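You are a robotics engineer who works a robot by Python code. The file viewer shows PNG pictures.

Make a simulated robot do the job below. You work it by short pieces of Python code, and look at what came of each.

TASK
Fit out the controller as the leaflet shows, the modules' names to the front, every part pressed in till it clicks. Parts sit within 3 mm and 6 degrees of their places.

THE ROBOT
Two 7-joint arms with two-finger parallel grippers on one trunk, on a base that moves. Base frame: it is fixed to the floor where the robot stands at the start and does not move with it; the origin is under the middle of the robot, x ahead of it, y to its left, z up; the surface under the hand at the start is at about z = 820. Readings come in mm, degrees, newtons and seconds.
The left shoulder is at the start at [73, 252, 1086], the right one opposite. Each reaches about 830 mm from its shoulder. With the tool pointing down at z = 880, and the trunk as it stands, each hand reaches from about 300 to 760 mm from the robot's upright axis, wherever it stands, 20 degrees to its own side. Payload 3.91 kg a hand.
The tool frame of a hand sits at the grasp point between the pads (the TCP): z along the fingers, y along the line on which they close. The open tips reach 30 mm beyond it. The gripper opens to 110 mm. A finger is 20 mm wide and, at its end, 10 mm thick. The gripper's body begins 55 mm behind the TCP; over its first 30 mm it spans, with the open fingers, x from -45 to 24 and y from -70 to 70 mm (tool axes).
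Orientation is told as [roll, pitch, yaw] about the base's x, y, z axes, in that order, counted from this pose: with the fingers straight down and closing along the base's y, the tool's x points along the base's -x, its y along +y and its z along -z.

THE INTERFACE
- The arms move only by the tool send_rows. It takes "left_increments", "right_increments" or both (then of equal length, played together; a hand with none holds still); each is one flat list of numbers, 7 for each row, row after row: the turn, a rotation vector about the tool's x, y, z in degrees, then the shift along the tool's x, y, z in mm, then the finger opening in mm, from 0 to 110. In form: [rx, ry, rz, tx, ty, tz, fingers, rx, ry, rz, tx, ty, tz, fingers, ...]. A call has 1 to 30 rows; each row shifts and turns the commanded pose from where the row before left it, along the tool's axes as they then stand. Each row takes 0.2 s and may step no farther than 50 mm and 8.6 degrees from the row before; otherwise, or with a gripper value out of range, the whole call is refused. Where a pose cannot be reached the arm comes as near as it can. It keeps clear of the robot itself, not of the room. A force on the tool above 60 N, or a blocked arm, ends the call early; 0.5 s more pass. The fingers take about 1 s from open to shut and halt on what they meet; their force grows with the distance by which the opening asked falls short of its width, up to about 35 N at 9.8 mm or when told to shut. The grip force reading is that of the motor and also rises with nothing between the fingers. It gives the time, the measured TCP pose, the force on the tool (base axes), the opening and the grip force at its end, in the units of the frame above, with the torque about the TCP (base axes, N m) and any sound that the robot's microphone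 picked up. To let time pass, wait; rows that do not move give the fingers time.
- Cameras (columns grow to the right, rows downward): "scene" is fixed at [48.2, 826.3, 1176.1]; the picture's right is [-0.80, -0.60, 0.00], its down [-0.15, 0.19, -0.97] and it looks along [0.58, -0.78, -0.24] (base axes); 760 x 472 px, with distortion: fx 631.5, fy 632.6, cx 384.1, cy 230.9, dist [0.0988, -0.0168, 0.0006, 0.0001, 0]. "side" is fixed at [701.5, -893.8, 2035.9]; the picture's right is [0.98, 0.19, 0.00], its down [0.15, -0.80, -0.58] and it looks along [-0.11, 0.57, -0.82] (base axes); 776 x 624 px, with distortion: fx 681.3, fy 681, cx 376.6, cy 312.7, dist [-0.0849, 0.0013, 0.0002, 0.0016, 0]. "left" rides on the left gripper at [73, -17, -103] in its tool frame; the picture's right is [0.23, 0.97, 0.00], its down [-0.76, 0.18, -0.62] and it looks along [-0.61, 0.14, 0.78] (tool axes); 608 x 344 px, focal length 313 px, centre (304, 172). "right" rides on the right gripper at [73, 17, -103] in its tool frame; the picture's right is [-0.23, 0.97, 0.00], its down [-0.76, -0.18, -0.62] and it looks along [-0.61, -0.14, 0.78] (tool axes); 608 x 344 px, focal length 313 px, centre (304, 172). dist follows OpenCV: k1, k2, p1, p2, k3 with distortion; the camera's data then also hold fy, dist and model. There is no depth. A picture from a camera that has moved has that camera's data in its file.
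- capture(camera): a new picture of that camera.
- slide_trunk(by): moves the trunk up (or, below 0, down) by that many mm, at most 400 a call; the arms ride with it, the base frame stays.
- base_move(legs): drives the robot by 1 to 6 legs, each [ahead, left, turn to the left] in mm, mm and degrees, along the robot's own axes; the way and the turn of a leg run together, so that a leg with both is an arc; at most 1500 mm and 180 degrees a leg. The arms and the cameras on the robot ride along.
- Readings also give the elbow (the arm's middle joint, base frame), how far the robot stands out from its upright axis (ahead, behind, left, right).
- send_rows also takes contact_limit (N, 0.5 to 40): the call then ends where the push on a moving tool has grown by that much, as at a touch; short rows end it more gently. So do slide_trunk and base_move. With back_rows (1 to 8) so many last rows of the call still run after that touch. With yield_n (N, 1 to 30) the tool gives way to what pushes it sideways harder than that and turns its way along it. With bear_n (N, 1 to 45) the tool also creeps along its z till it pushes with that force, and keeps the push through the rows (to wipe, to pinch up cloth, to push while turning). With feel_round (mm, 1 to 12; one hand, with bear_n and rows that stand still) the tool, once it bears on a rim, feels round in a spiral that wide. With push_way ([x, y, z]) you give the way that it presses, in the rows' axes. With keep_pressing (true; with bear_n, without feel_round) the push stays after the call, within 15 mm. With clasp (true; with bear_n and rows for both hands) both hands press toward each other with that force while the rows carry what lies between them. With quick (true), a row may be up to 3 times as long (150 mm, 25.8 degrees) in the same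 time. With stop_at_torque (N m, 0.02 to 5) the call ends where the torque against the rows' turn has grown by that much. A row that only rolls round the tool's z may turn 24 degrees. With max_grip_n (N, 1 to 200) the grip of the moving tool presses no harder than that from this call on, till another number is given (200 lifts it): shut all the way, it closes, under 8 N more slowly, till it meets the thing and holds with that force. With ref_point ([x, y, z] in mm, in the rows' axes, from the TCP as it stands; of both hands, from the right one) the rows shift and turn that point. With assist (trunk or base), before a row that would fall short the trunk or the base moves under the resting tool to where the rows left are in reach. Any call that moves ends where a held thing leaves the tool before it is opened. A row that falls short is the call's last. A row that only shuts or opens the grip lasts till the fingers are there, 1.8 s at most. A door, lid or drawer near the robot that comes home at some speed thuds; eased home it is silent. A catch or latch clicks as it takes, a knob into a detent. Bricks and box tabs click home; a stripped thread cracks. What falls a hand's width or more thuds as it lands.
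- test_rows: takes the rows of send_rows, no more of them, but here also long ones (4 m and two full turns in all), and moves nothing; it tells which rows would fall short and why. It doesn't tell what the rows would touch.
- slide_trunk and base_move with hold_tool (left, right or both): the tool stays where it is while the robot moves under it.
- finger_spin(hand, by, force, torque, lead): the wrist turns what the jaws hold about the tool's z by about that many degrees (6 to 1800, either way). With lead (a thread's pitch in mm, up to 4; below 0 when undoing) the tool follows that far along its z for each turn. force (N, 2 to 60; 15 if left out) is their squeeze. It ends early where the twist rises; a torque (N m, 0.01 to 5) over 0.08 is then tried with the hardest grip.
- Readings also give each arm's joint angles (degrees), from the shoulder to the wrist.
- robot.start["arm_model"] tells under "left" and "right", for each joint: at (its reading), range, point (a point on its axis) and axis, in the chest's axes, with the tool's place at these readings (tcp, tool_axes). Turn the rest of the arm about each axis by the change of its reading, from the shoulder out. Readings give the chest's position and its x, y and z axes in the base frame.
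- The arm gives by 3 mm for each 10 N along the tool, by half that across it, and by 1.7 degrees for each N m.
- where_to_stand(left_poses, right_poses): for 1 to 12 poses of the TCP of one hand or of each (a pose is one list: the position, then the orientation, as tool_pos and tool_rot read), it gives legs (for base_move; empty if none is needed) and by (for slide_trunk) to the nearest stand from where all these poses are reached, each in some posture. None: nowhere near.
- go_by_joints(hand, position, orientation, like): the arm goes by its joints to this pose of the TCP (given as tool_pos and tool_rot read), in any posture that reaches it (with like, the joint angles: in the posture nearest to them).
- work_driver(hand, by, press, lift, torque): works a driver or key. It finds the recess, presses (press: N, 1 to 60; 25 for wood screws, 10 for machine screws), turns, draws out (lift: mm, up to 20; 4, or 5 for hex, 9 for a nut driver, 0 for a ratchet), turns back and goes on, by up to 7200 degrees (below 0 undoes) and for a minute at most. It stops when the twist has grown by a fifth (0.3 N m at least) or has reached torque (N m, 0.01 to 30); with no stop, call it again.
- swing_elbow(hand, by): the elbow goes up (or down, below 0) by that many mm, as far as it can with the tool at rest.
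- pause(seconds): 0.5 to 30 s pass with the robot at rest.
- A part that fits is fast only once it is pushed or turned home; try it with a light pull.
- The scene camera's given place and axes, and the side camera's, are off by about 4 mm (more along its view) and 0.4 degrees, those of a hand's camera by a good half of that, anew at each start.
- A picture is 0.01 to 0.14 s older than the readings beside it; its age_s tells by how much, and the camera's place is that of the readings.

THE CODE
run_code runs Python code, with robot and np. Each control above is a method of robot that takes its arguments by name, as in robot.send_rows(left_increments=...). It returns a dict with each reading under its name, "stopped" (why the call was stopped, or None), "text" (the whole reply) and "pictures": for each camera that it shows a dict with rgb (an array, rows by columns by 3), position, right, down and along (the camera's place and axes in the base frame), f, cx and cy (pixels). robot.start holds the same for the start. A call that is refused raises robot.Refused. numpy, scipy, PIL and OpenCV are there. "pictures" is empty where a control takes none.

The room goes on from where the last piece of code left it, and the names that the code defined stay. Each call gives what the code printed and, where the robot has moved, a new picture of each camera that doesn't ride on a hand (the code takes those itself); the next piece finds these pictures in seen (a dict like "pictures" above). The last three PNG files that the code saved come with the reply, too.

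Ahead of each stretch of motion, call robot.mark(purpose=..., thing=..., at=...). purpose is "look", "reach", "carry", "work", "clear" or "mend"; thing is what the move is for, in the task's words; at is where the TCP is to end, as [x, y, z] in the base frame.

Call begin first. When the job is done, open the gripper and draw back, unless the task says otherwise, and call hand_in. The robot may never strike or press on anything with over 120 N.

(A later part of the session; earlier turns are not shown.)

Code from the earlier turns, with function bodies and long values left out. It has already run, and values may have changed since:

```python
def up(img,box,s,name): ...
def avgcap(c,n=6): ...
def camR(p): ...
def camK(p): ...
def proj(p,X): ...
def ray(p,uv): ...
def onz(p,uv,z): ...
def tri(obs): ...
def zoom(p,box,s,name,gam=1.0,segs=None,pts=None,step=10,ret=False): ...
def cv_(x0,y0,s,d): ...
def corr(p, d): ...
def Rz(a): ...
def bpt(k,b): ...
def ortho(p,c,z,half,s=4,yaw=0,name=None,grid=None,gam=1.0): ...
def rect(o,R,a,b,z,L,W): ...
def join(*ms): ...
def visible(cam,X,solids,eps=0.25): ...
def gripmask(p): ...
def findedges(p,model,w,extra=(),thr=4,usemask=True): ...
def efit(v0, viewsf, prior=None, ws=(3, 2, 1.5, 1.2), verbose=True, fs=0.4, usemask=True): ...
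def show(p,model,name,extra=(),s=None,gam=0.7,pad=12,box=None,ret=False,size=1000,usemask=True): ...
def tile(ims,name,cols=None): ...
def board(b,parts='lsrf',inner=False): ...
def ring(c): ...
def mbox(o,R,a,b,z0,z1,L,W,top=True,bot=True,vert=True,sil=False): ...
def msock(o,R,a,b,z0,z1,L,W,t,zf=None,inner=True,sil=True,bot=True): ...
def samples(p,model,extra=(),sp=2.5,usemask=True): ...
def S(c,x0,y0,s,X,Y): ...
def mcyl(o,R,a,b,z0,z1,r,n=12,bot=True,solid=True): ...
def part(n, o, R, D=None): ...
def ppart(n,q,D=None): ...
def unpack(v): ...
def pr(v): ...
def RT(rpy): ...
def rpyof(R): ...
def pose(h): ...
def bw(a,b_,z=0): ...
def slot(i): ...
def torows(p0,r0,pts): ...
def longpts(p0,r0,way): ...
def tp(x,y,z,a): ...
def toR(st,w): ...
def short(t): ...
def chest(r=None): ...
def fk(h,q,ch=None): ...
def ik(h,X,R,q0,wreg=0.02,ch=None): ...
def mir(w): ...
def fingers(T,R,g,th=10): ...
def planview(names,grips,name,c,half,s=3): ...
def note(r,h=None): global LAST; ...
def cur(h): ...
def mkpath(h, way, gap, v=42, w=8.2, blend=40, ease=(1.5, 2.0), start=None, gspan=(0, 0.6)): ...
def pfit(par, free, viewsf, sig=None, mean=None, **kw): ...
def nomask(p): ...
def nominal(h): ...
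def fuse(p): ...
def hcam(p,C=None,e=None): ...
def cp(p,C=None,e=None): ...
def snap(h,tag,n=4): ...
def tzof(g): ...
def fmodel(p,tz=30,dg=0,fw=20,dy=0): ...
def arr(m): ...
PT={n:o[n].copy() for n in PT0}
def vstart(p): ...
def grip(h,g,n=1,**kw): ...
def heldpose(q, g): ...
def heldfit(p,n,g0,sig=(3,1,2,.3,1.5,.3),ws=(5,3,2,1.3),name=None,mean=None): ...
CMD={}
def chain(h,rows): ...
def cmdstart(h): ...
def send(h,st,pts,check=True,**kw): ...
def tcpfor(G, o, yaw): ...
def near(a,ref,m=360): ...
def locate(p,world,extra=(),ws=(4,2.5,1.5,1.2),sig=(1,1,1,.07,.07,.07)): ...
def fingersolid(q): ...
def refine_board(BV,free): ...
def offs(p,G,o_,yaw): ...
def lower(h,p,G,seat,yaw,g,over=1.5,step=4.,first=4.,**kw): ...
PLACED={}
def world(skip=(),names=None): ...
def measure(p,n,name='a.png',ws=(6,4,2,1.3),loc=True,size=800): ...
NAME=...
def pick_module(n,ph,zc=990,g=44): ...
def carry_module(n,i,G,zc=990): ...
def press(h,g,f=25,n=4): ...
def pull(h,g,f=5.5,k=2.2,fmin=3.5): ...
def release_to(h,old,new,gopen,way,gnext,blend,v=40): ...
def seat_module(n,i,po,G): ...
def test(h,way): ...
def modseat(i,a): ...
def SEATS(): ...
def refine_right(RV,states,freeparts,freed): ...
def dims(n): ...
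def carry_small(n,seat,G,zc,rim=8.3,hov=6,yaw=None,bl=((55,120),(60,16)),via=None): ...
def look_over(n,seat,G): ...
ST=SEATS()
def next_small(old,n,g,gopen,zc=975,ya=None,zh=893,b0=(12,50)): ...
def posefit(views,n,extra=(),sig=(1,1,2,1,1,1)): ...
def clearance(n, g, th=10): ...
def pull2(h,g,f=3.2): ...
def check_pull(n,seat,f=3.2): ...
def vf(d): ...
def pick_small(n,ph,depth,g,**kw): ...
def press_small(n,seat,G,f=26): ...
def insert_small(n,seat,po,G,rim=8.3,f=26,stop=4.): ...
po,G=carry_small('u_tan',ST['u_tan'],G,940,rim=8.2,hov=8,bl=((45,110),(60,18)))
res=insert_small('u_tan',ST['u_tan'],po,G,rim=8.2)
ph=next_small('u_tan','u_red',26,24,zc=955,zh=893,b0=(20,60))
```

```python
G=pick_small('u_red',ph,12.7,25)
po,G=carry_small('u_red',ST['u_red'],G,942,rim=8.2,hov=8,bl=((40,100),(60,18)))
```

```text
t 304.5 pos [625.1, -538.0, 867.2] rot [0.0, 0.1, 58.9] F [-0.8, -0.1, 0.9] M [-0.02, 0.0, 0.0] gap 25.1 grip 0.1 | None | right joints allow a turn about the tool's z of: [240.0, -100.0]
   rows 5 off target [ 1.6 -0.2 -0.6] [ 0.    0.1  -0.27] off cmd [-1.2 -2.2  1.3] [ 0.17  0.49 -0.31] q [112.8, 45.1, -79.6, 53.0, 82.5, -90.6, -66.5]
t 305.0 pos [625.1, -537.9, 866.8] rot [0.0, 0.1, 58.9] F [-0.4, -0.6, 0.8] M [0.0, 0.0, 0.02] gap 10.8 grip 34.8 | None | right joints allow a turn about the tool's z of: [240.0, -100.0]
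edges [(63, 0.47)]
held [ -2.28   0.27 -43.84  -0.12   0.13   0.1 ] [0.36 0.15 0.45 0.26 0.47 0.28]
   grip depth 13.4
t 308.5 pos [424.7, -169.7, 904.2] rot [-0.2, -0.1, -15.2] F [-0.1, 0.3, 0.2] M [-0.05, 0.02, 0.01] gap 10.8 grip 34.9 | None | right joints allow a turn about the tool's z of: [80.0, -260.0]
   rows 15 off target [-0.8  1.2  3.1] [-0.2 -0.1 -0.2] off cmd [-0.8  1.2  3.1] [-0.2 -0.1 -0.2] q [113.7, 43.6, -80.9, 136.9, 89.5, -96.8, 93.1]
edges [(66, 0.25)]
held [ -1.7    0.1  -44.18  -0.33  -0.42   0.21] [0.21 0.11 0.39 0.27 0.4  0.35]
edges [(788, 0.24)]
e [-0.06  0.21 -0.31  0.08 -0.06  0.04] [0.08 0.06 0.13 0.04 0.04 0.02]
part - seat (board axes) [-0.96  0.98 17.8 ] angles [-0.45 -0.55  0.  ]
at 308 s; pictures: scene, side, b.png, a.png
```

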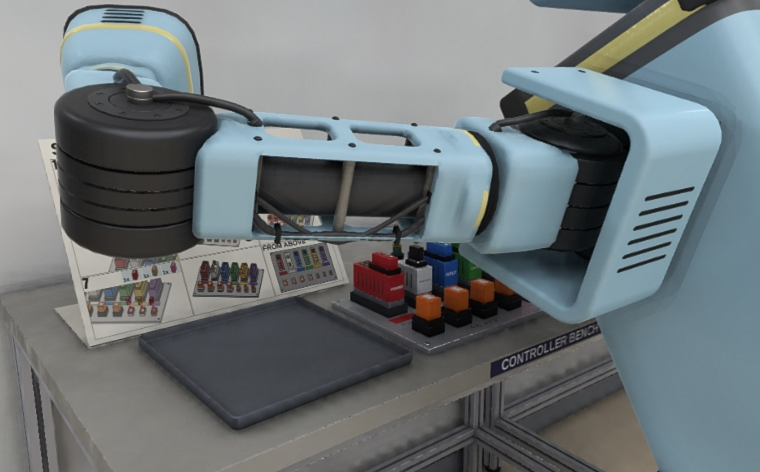

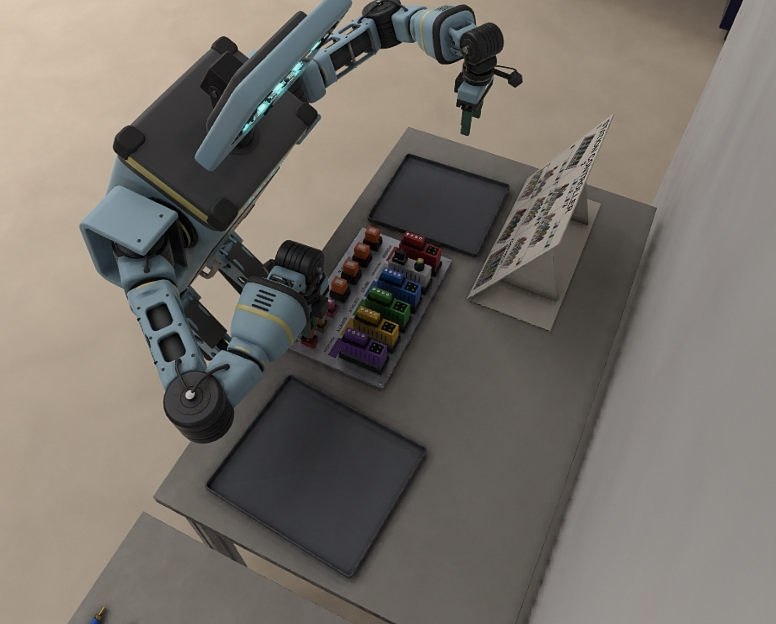

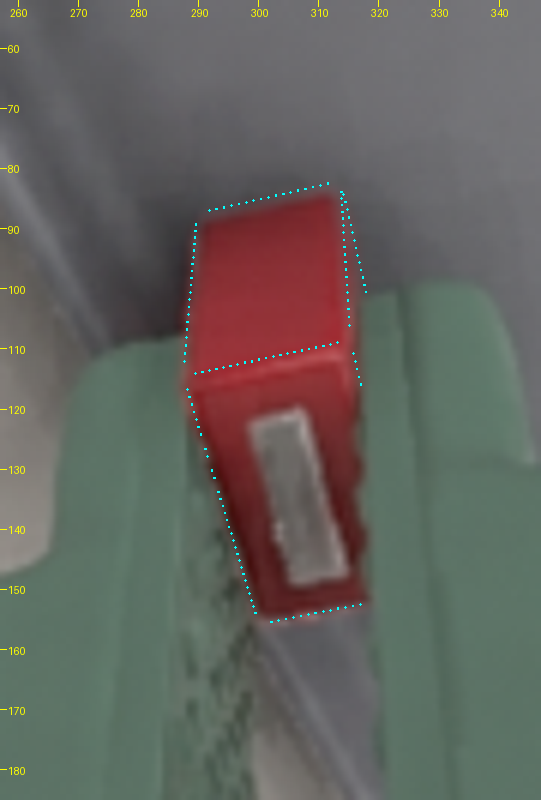

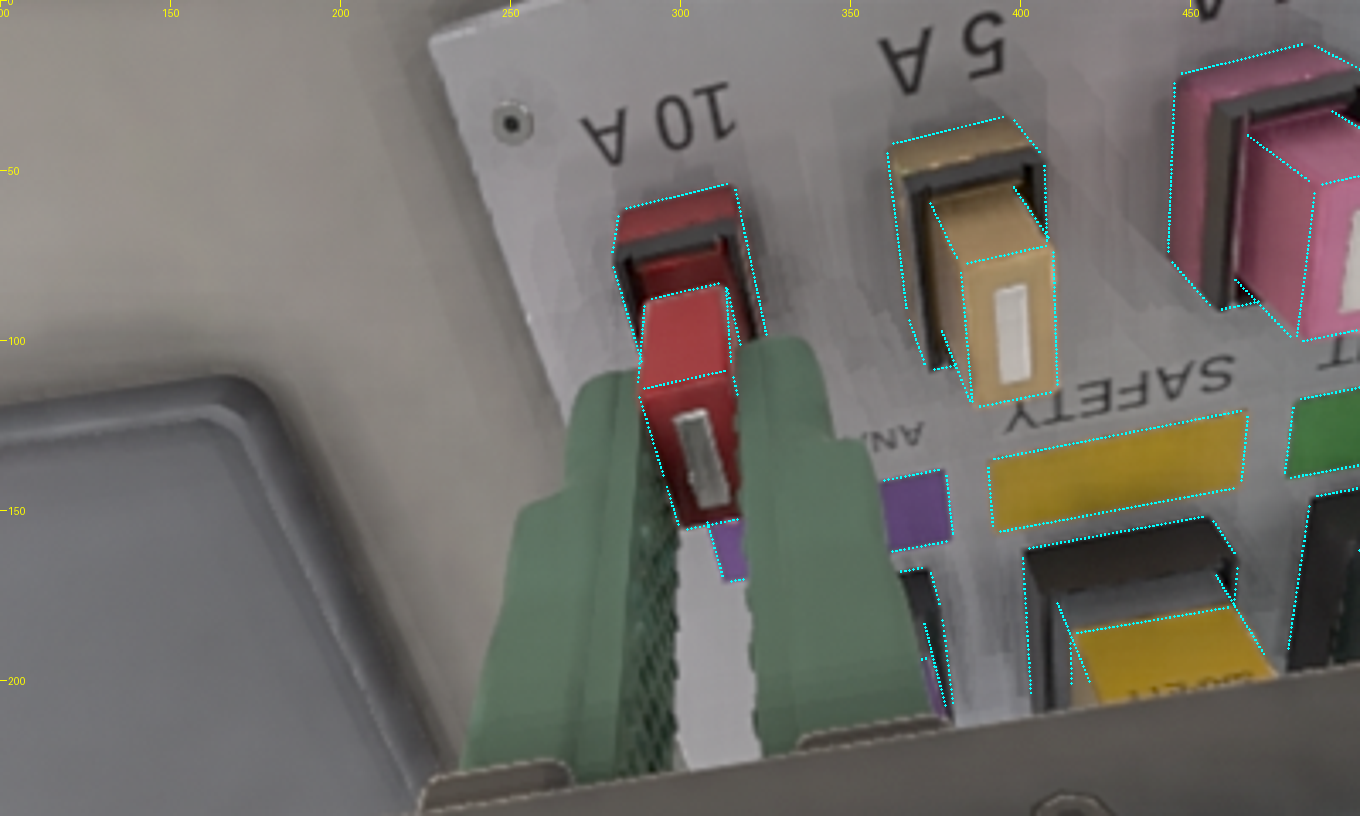

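```python
res=insert_small('u_red',ST['u_red'],po,G,rim=8.2); print(res[0],res[1])
assert res[0]
check_pull('u_red',ST['u_red'])
```

```text
t 309.6 pos [425.3, -171.1, 891.2] rot [0.5, 0.1, -14.8] F [-2.9, 1.7, 4.9] M [0.07, 0.06, -0.05] gap 10.8 grip 35.1 | None | right joints allow a turn about the tool's z of: [80.0, -260.0]
   rows 4 off target [ 0.3 -0.6  1.9] [0.5 0.1 0.1] off cmd [-1.   1.   3.9] [ 0.38 -0.03 -0.01] q [112.0, 44.4, -81.6, 136.8, 87.4, -95.5, 91.7]
   above seat 5.9 seat TCP [ 425.03 -170.54  885.28]
t 310.6 pos [425.4, -170.3, 886.1] rot [0.6, -0.2, -14.8] F [-3.1, 0.8, 23.9] M [0.06, 0.17, -0.01] gap 10.8 grip 34.5 | None | right joints allow a turn about the tool's z of: [80.0, -260.0] / heard: snap
   mean [-2.47, 0.69, 14.65]
edges [(63, 0.16)]
held [ -1.7    0.07 -44.21  -0.31  -0.45   0.1 ] [0.16 0.11 0.26 0.24 0.32 0.28]
edges [(683, 0.25)]
e [-0.23  0.1   0.15  0.03 -0.01  0.06] [0.07 0.05 0.12 0.04 0.04 0.02]
part - seat (board axes) [-0.54  0.14  0.48] angles [ 0.27 -0.64  0.32]
True [-0.54  0.14  0.48]
t 311.9 pos [425.5, -170.4, 886.3] rot [0.5, 0.0, -14.7] F [-0.4, 1.9, 0.8] M [0.08, 0.03, 0.0] gap 10.8 grip 35.1 | None | right joints allow a turn about the tool's z of: [80.0, -260.0]
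   pull: d 10.6 mean force [-1.7, 2.63, 0.41] rise 0.2
t 313.0 pos [425.5, -170.4, 886.5] rot [0.5, 0.1, -14.7] F [-1.0, 2.6, -4.2] M [0.08, 0.03, -0.01] gap 10.8 grip 35.2 | None | right joints allow a turn about the tool's z of: [80.0, -260.0]
   pull: d 1.8 mean force [-1.26, 2.76, -4.27] rise 0.4
at 313 s; pictures: scene, side, c.png
```

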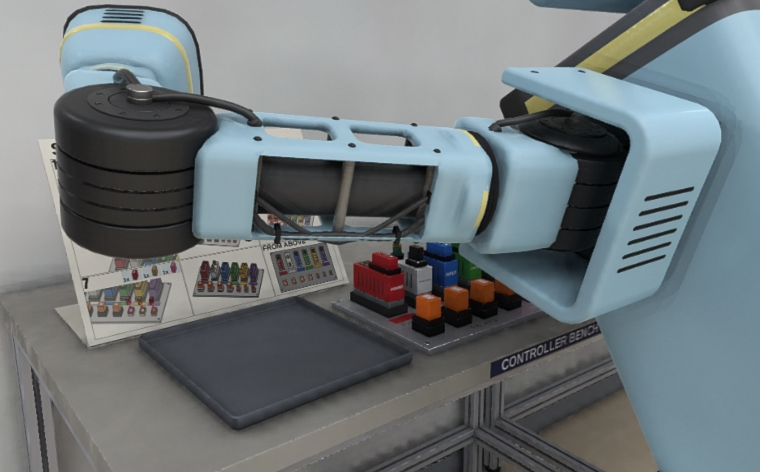

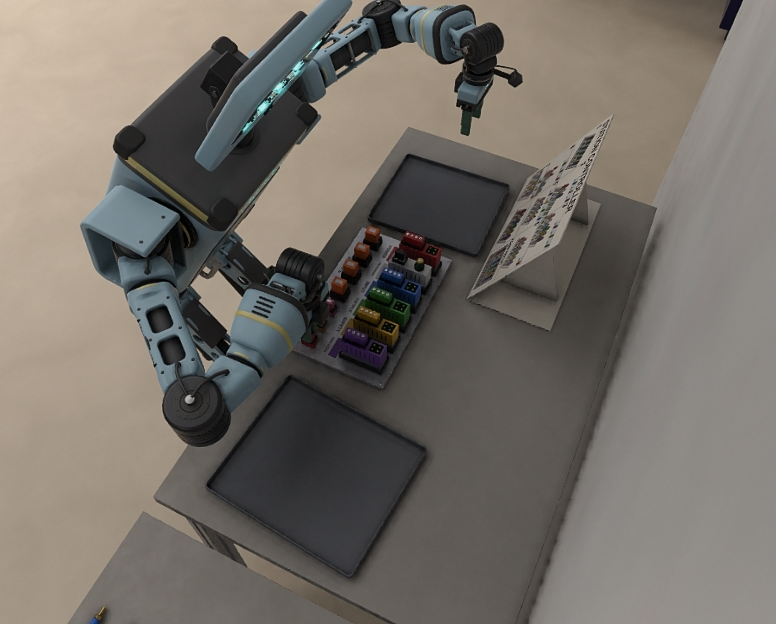

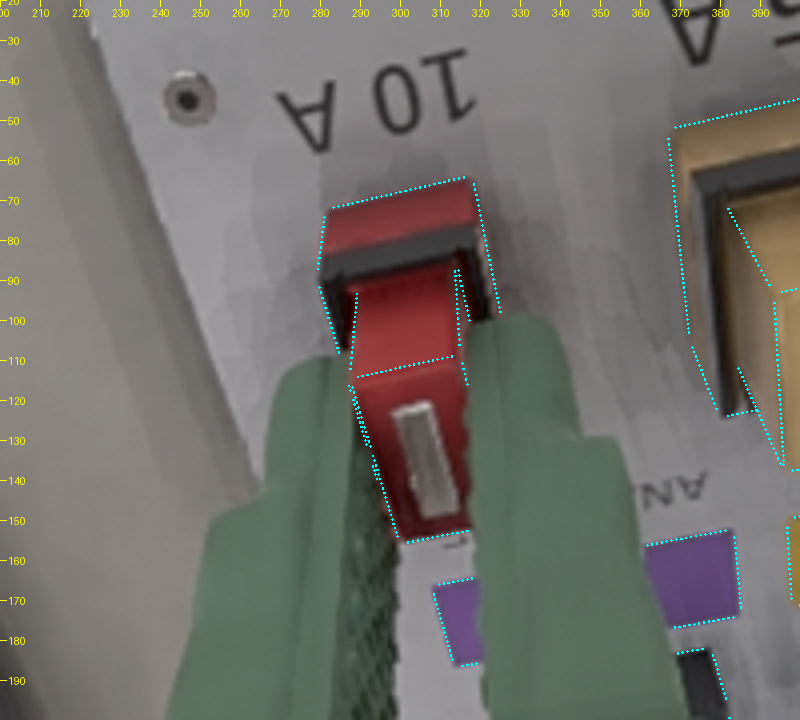

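```python
end=(395,-250,1020,-15)
robot.mark(purpose='clear',thing=NAME['u_red'],at=[float(x) for x in end[:3]])
grip('right',24)
p,r=cur('right'); p=p+[0,0,1.0]
st,pts=mkpath('right',[(p[0],p[1],975,r[2]),end],(24,60),v=36,blend=[(45,50)],start=(p,r),ease=(2,2.5),gspan=(.45,.9))
CMD['right']=(p,RT(r)); r=send('right',st,pts)
pf=snap('right','final')
locate(pf,world(),[]) if False else None
show(cp(pf),world(),'a.png',box=[0,0,608,344],s=2.4)
ps=snap('side','final_side'); zoom(ps,[270,205,470,405],5,'b.png',0.75)
pc=snap('scene','final_scene'); zoom(pc,[320,220,580,370],5,'c.png',0.85)
```

```text
t 314.0 pos [425.5, -170.4, 886.5] rot [0.6, 0.1, -14.7] F [0.8, 0.5, -0.3] M [0.01, 0.01, 0.0] gap 23.7 grip 0.0 | None | right joints allow a turn about the tool's z of: [80.0, -260.0]
t 316.5 pos [396.2, -249.7, 1022.0] rot [-0.5, -0.1, -15.2] F [0.8, -0.1, -0.2] M [0.0, -0.03, 0.0] gap 59.6 grip 0.0 | None | right joints allow a turn about the tool's z of: [90.0, -250.0]
   rows 8 off target [1.2 0.3 2. ] [-0.5 -0.1 -0.2] off cmd [1.2 0.3 2. ] [-0.5 -0.1 -0.2] q [128.1, 59.3, -70.2, 136.1, 112.0, -105.4, 80.8]
at 317 s; pictures: scene, side, a.png, b.png, c.png
```

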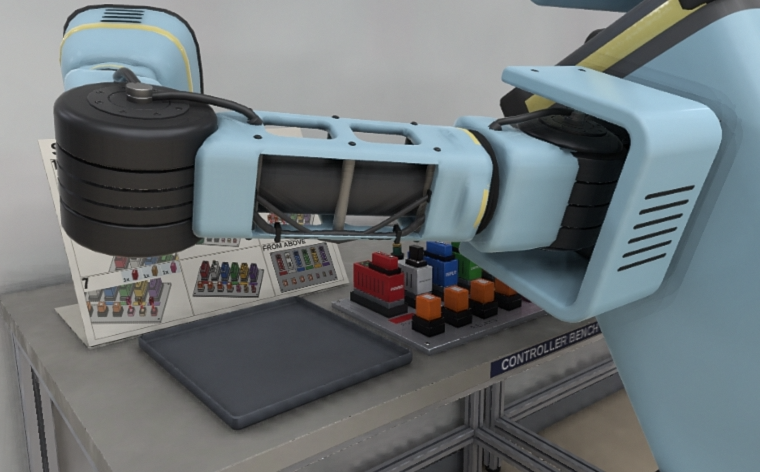

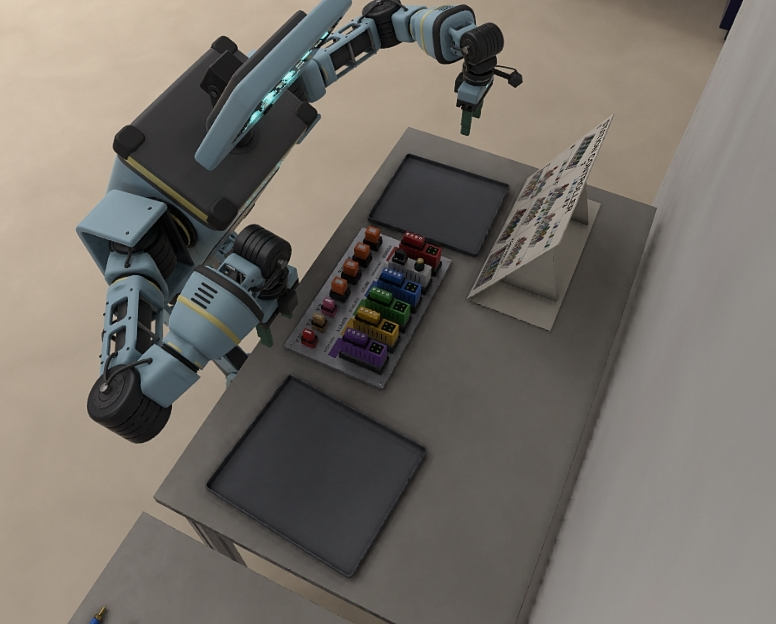

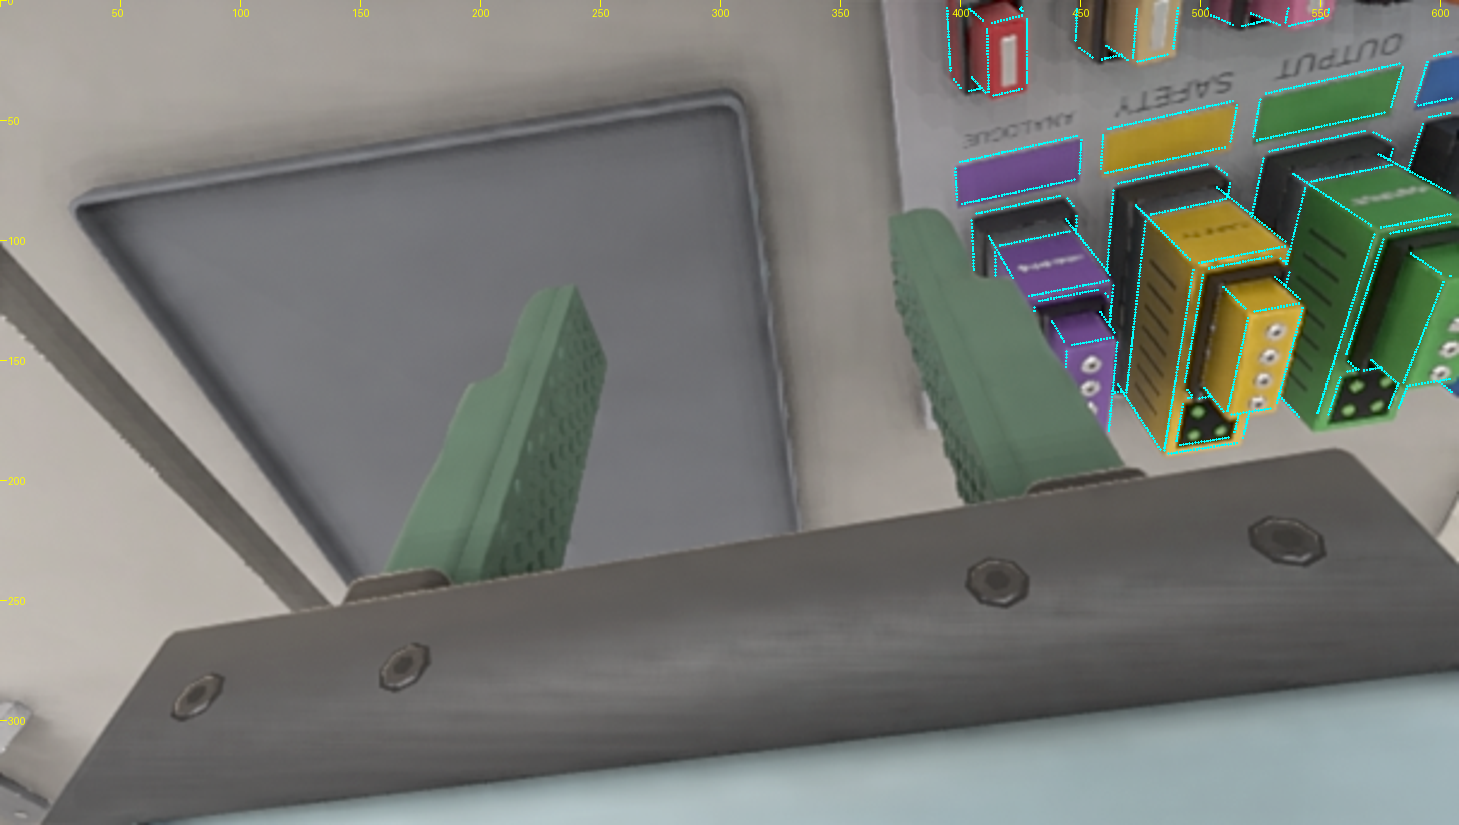

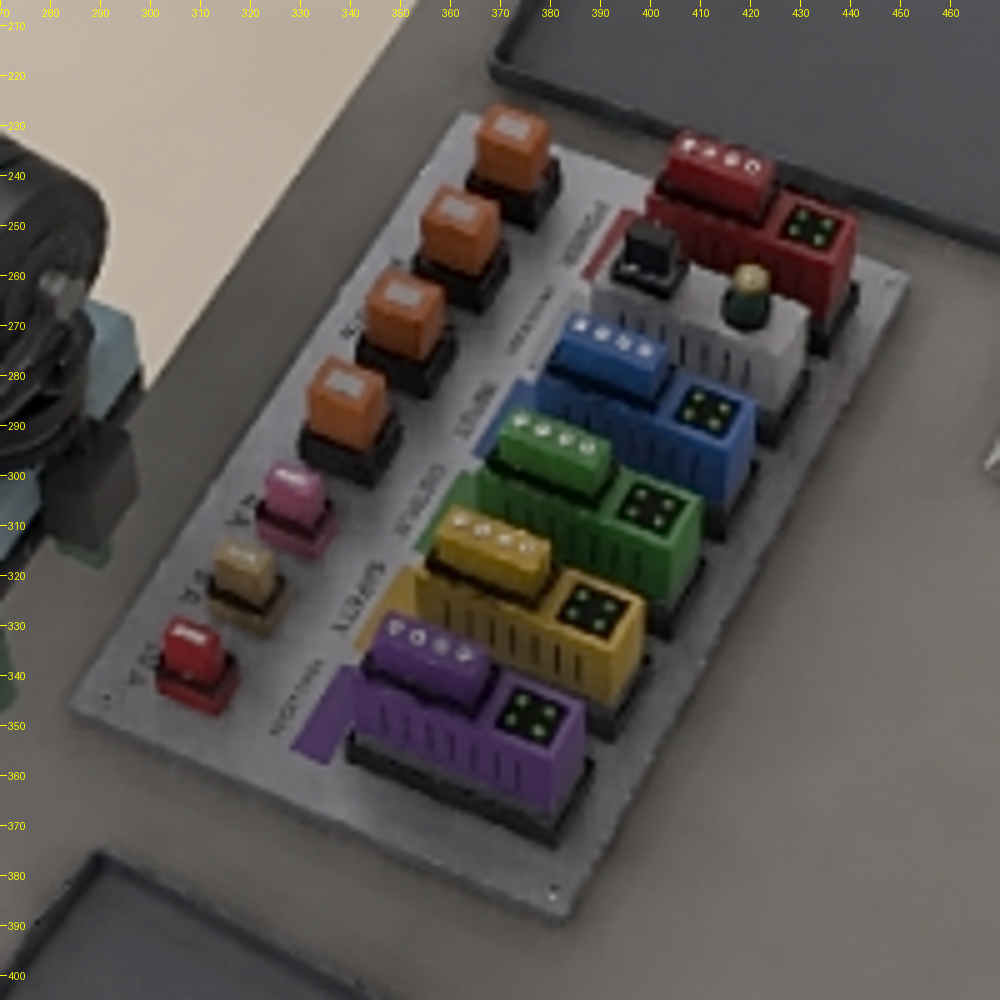

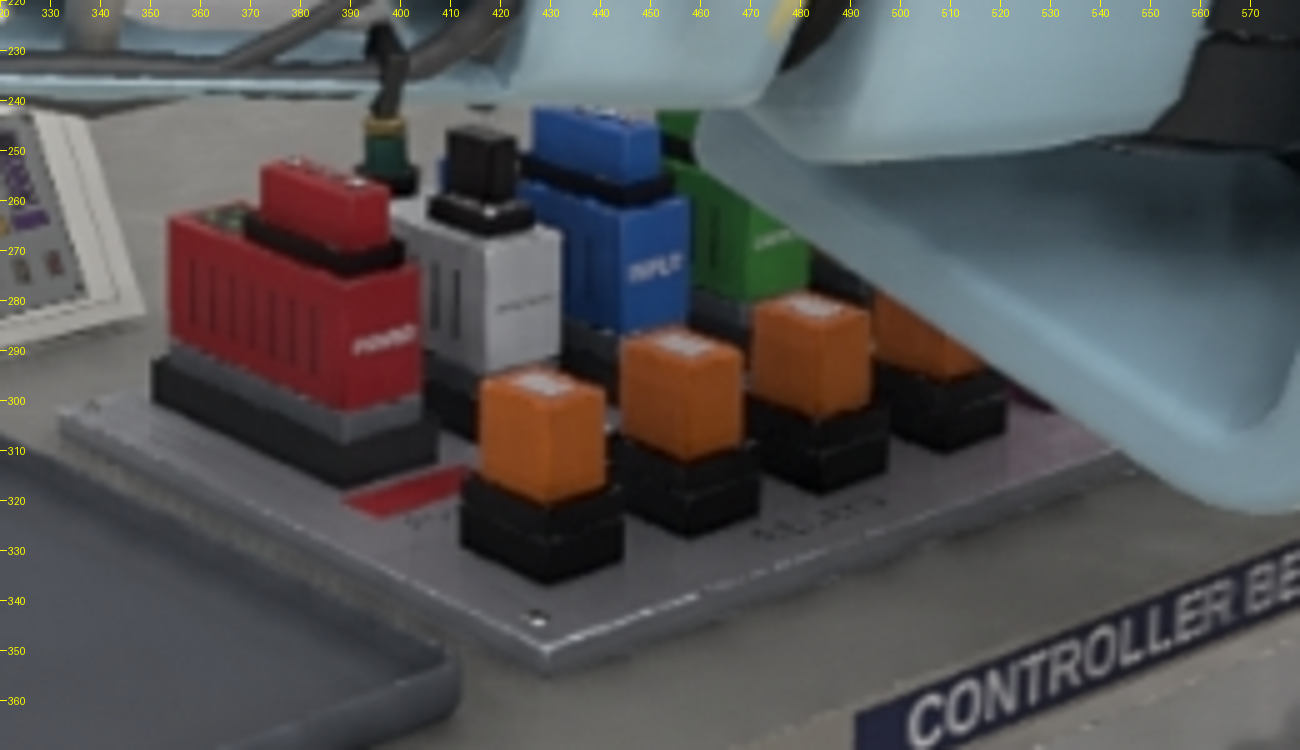

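```python
show(cp(ps),world(),'a.png',box=[275,215,460,395],s=6)
show(cp(pc),world(),'b.png',box=[325,230,560,360],s=6)
print(len(PLACED))
```

```text
20
at 317 s; pictures: a.png, b.png
```

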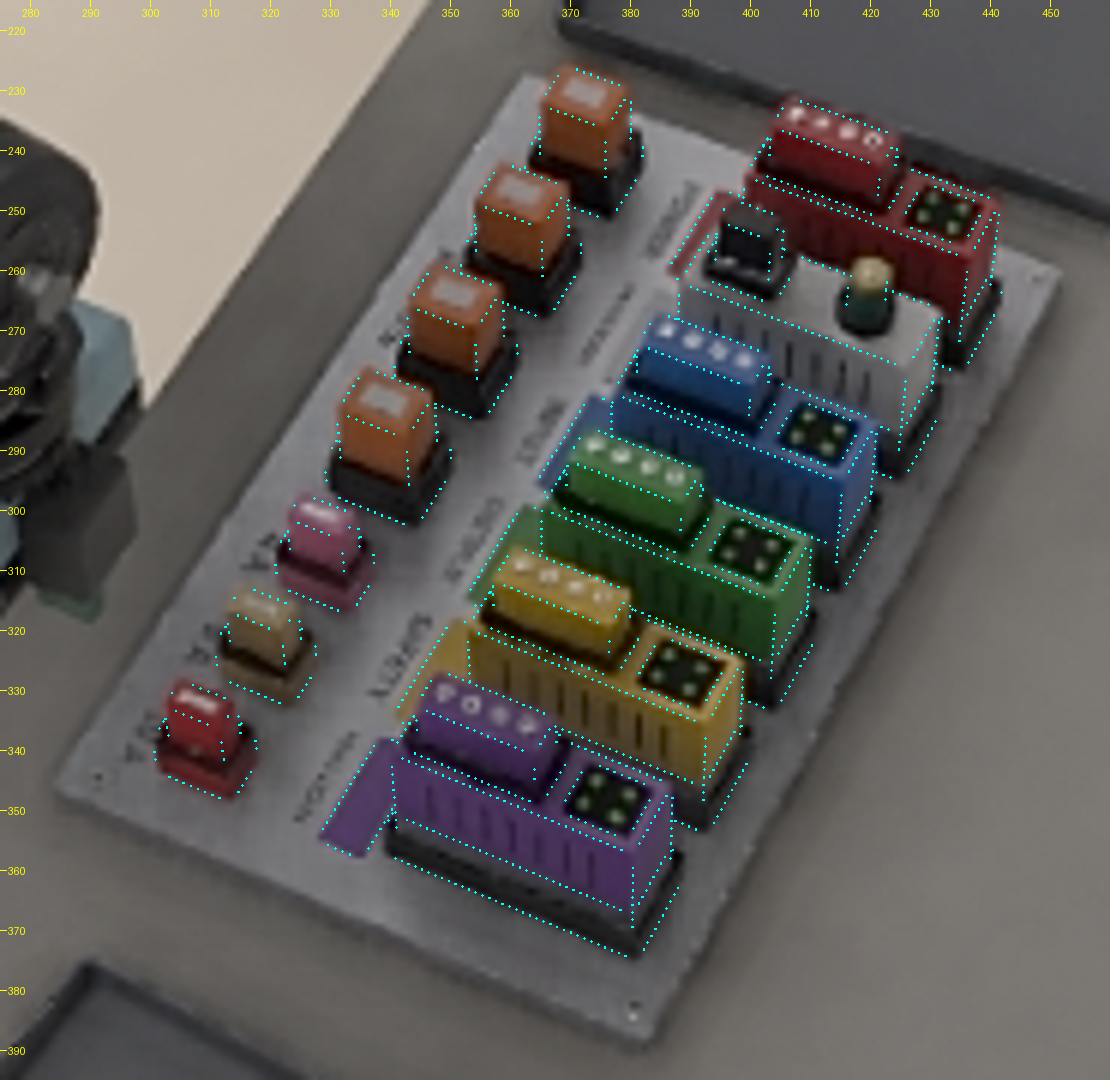

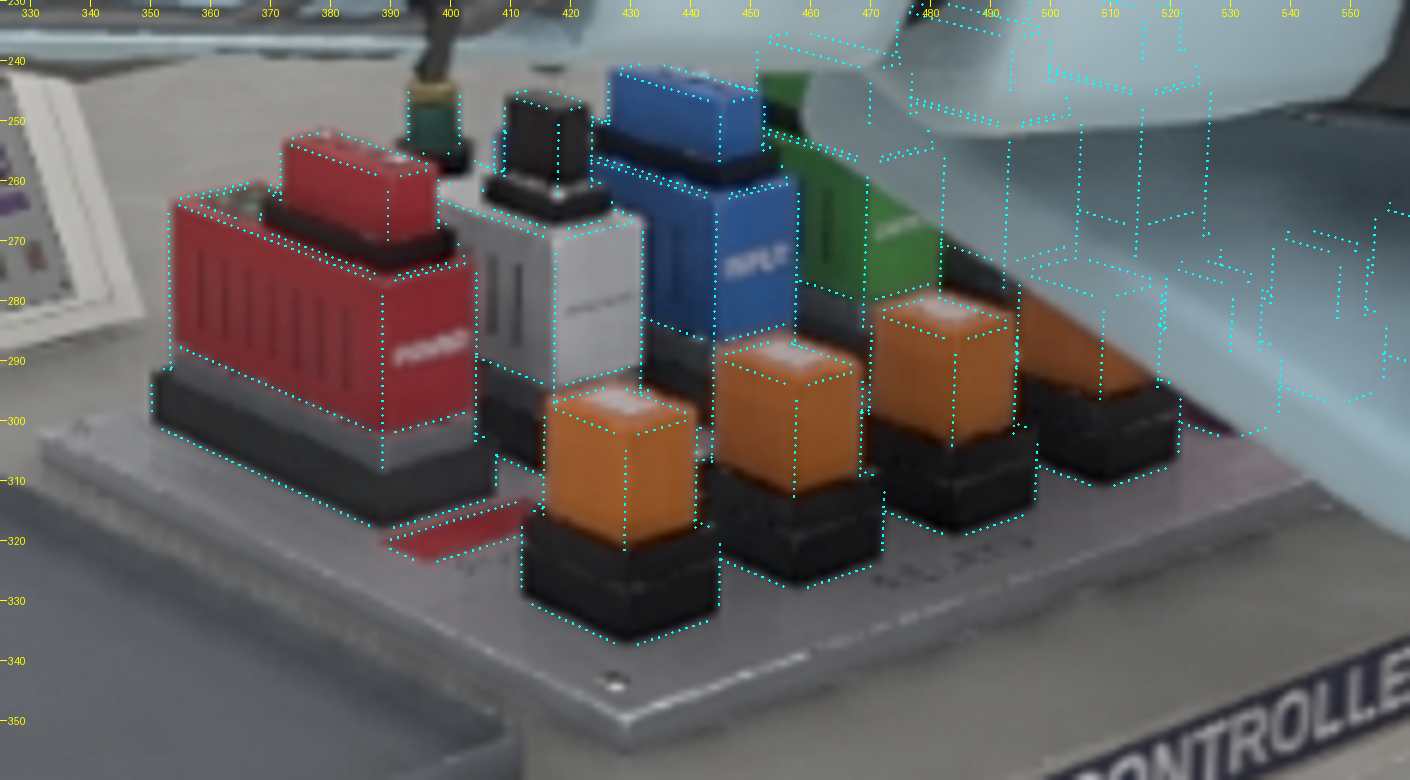

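Request:
hand_in()

```text
Handed in.
```

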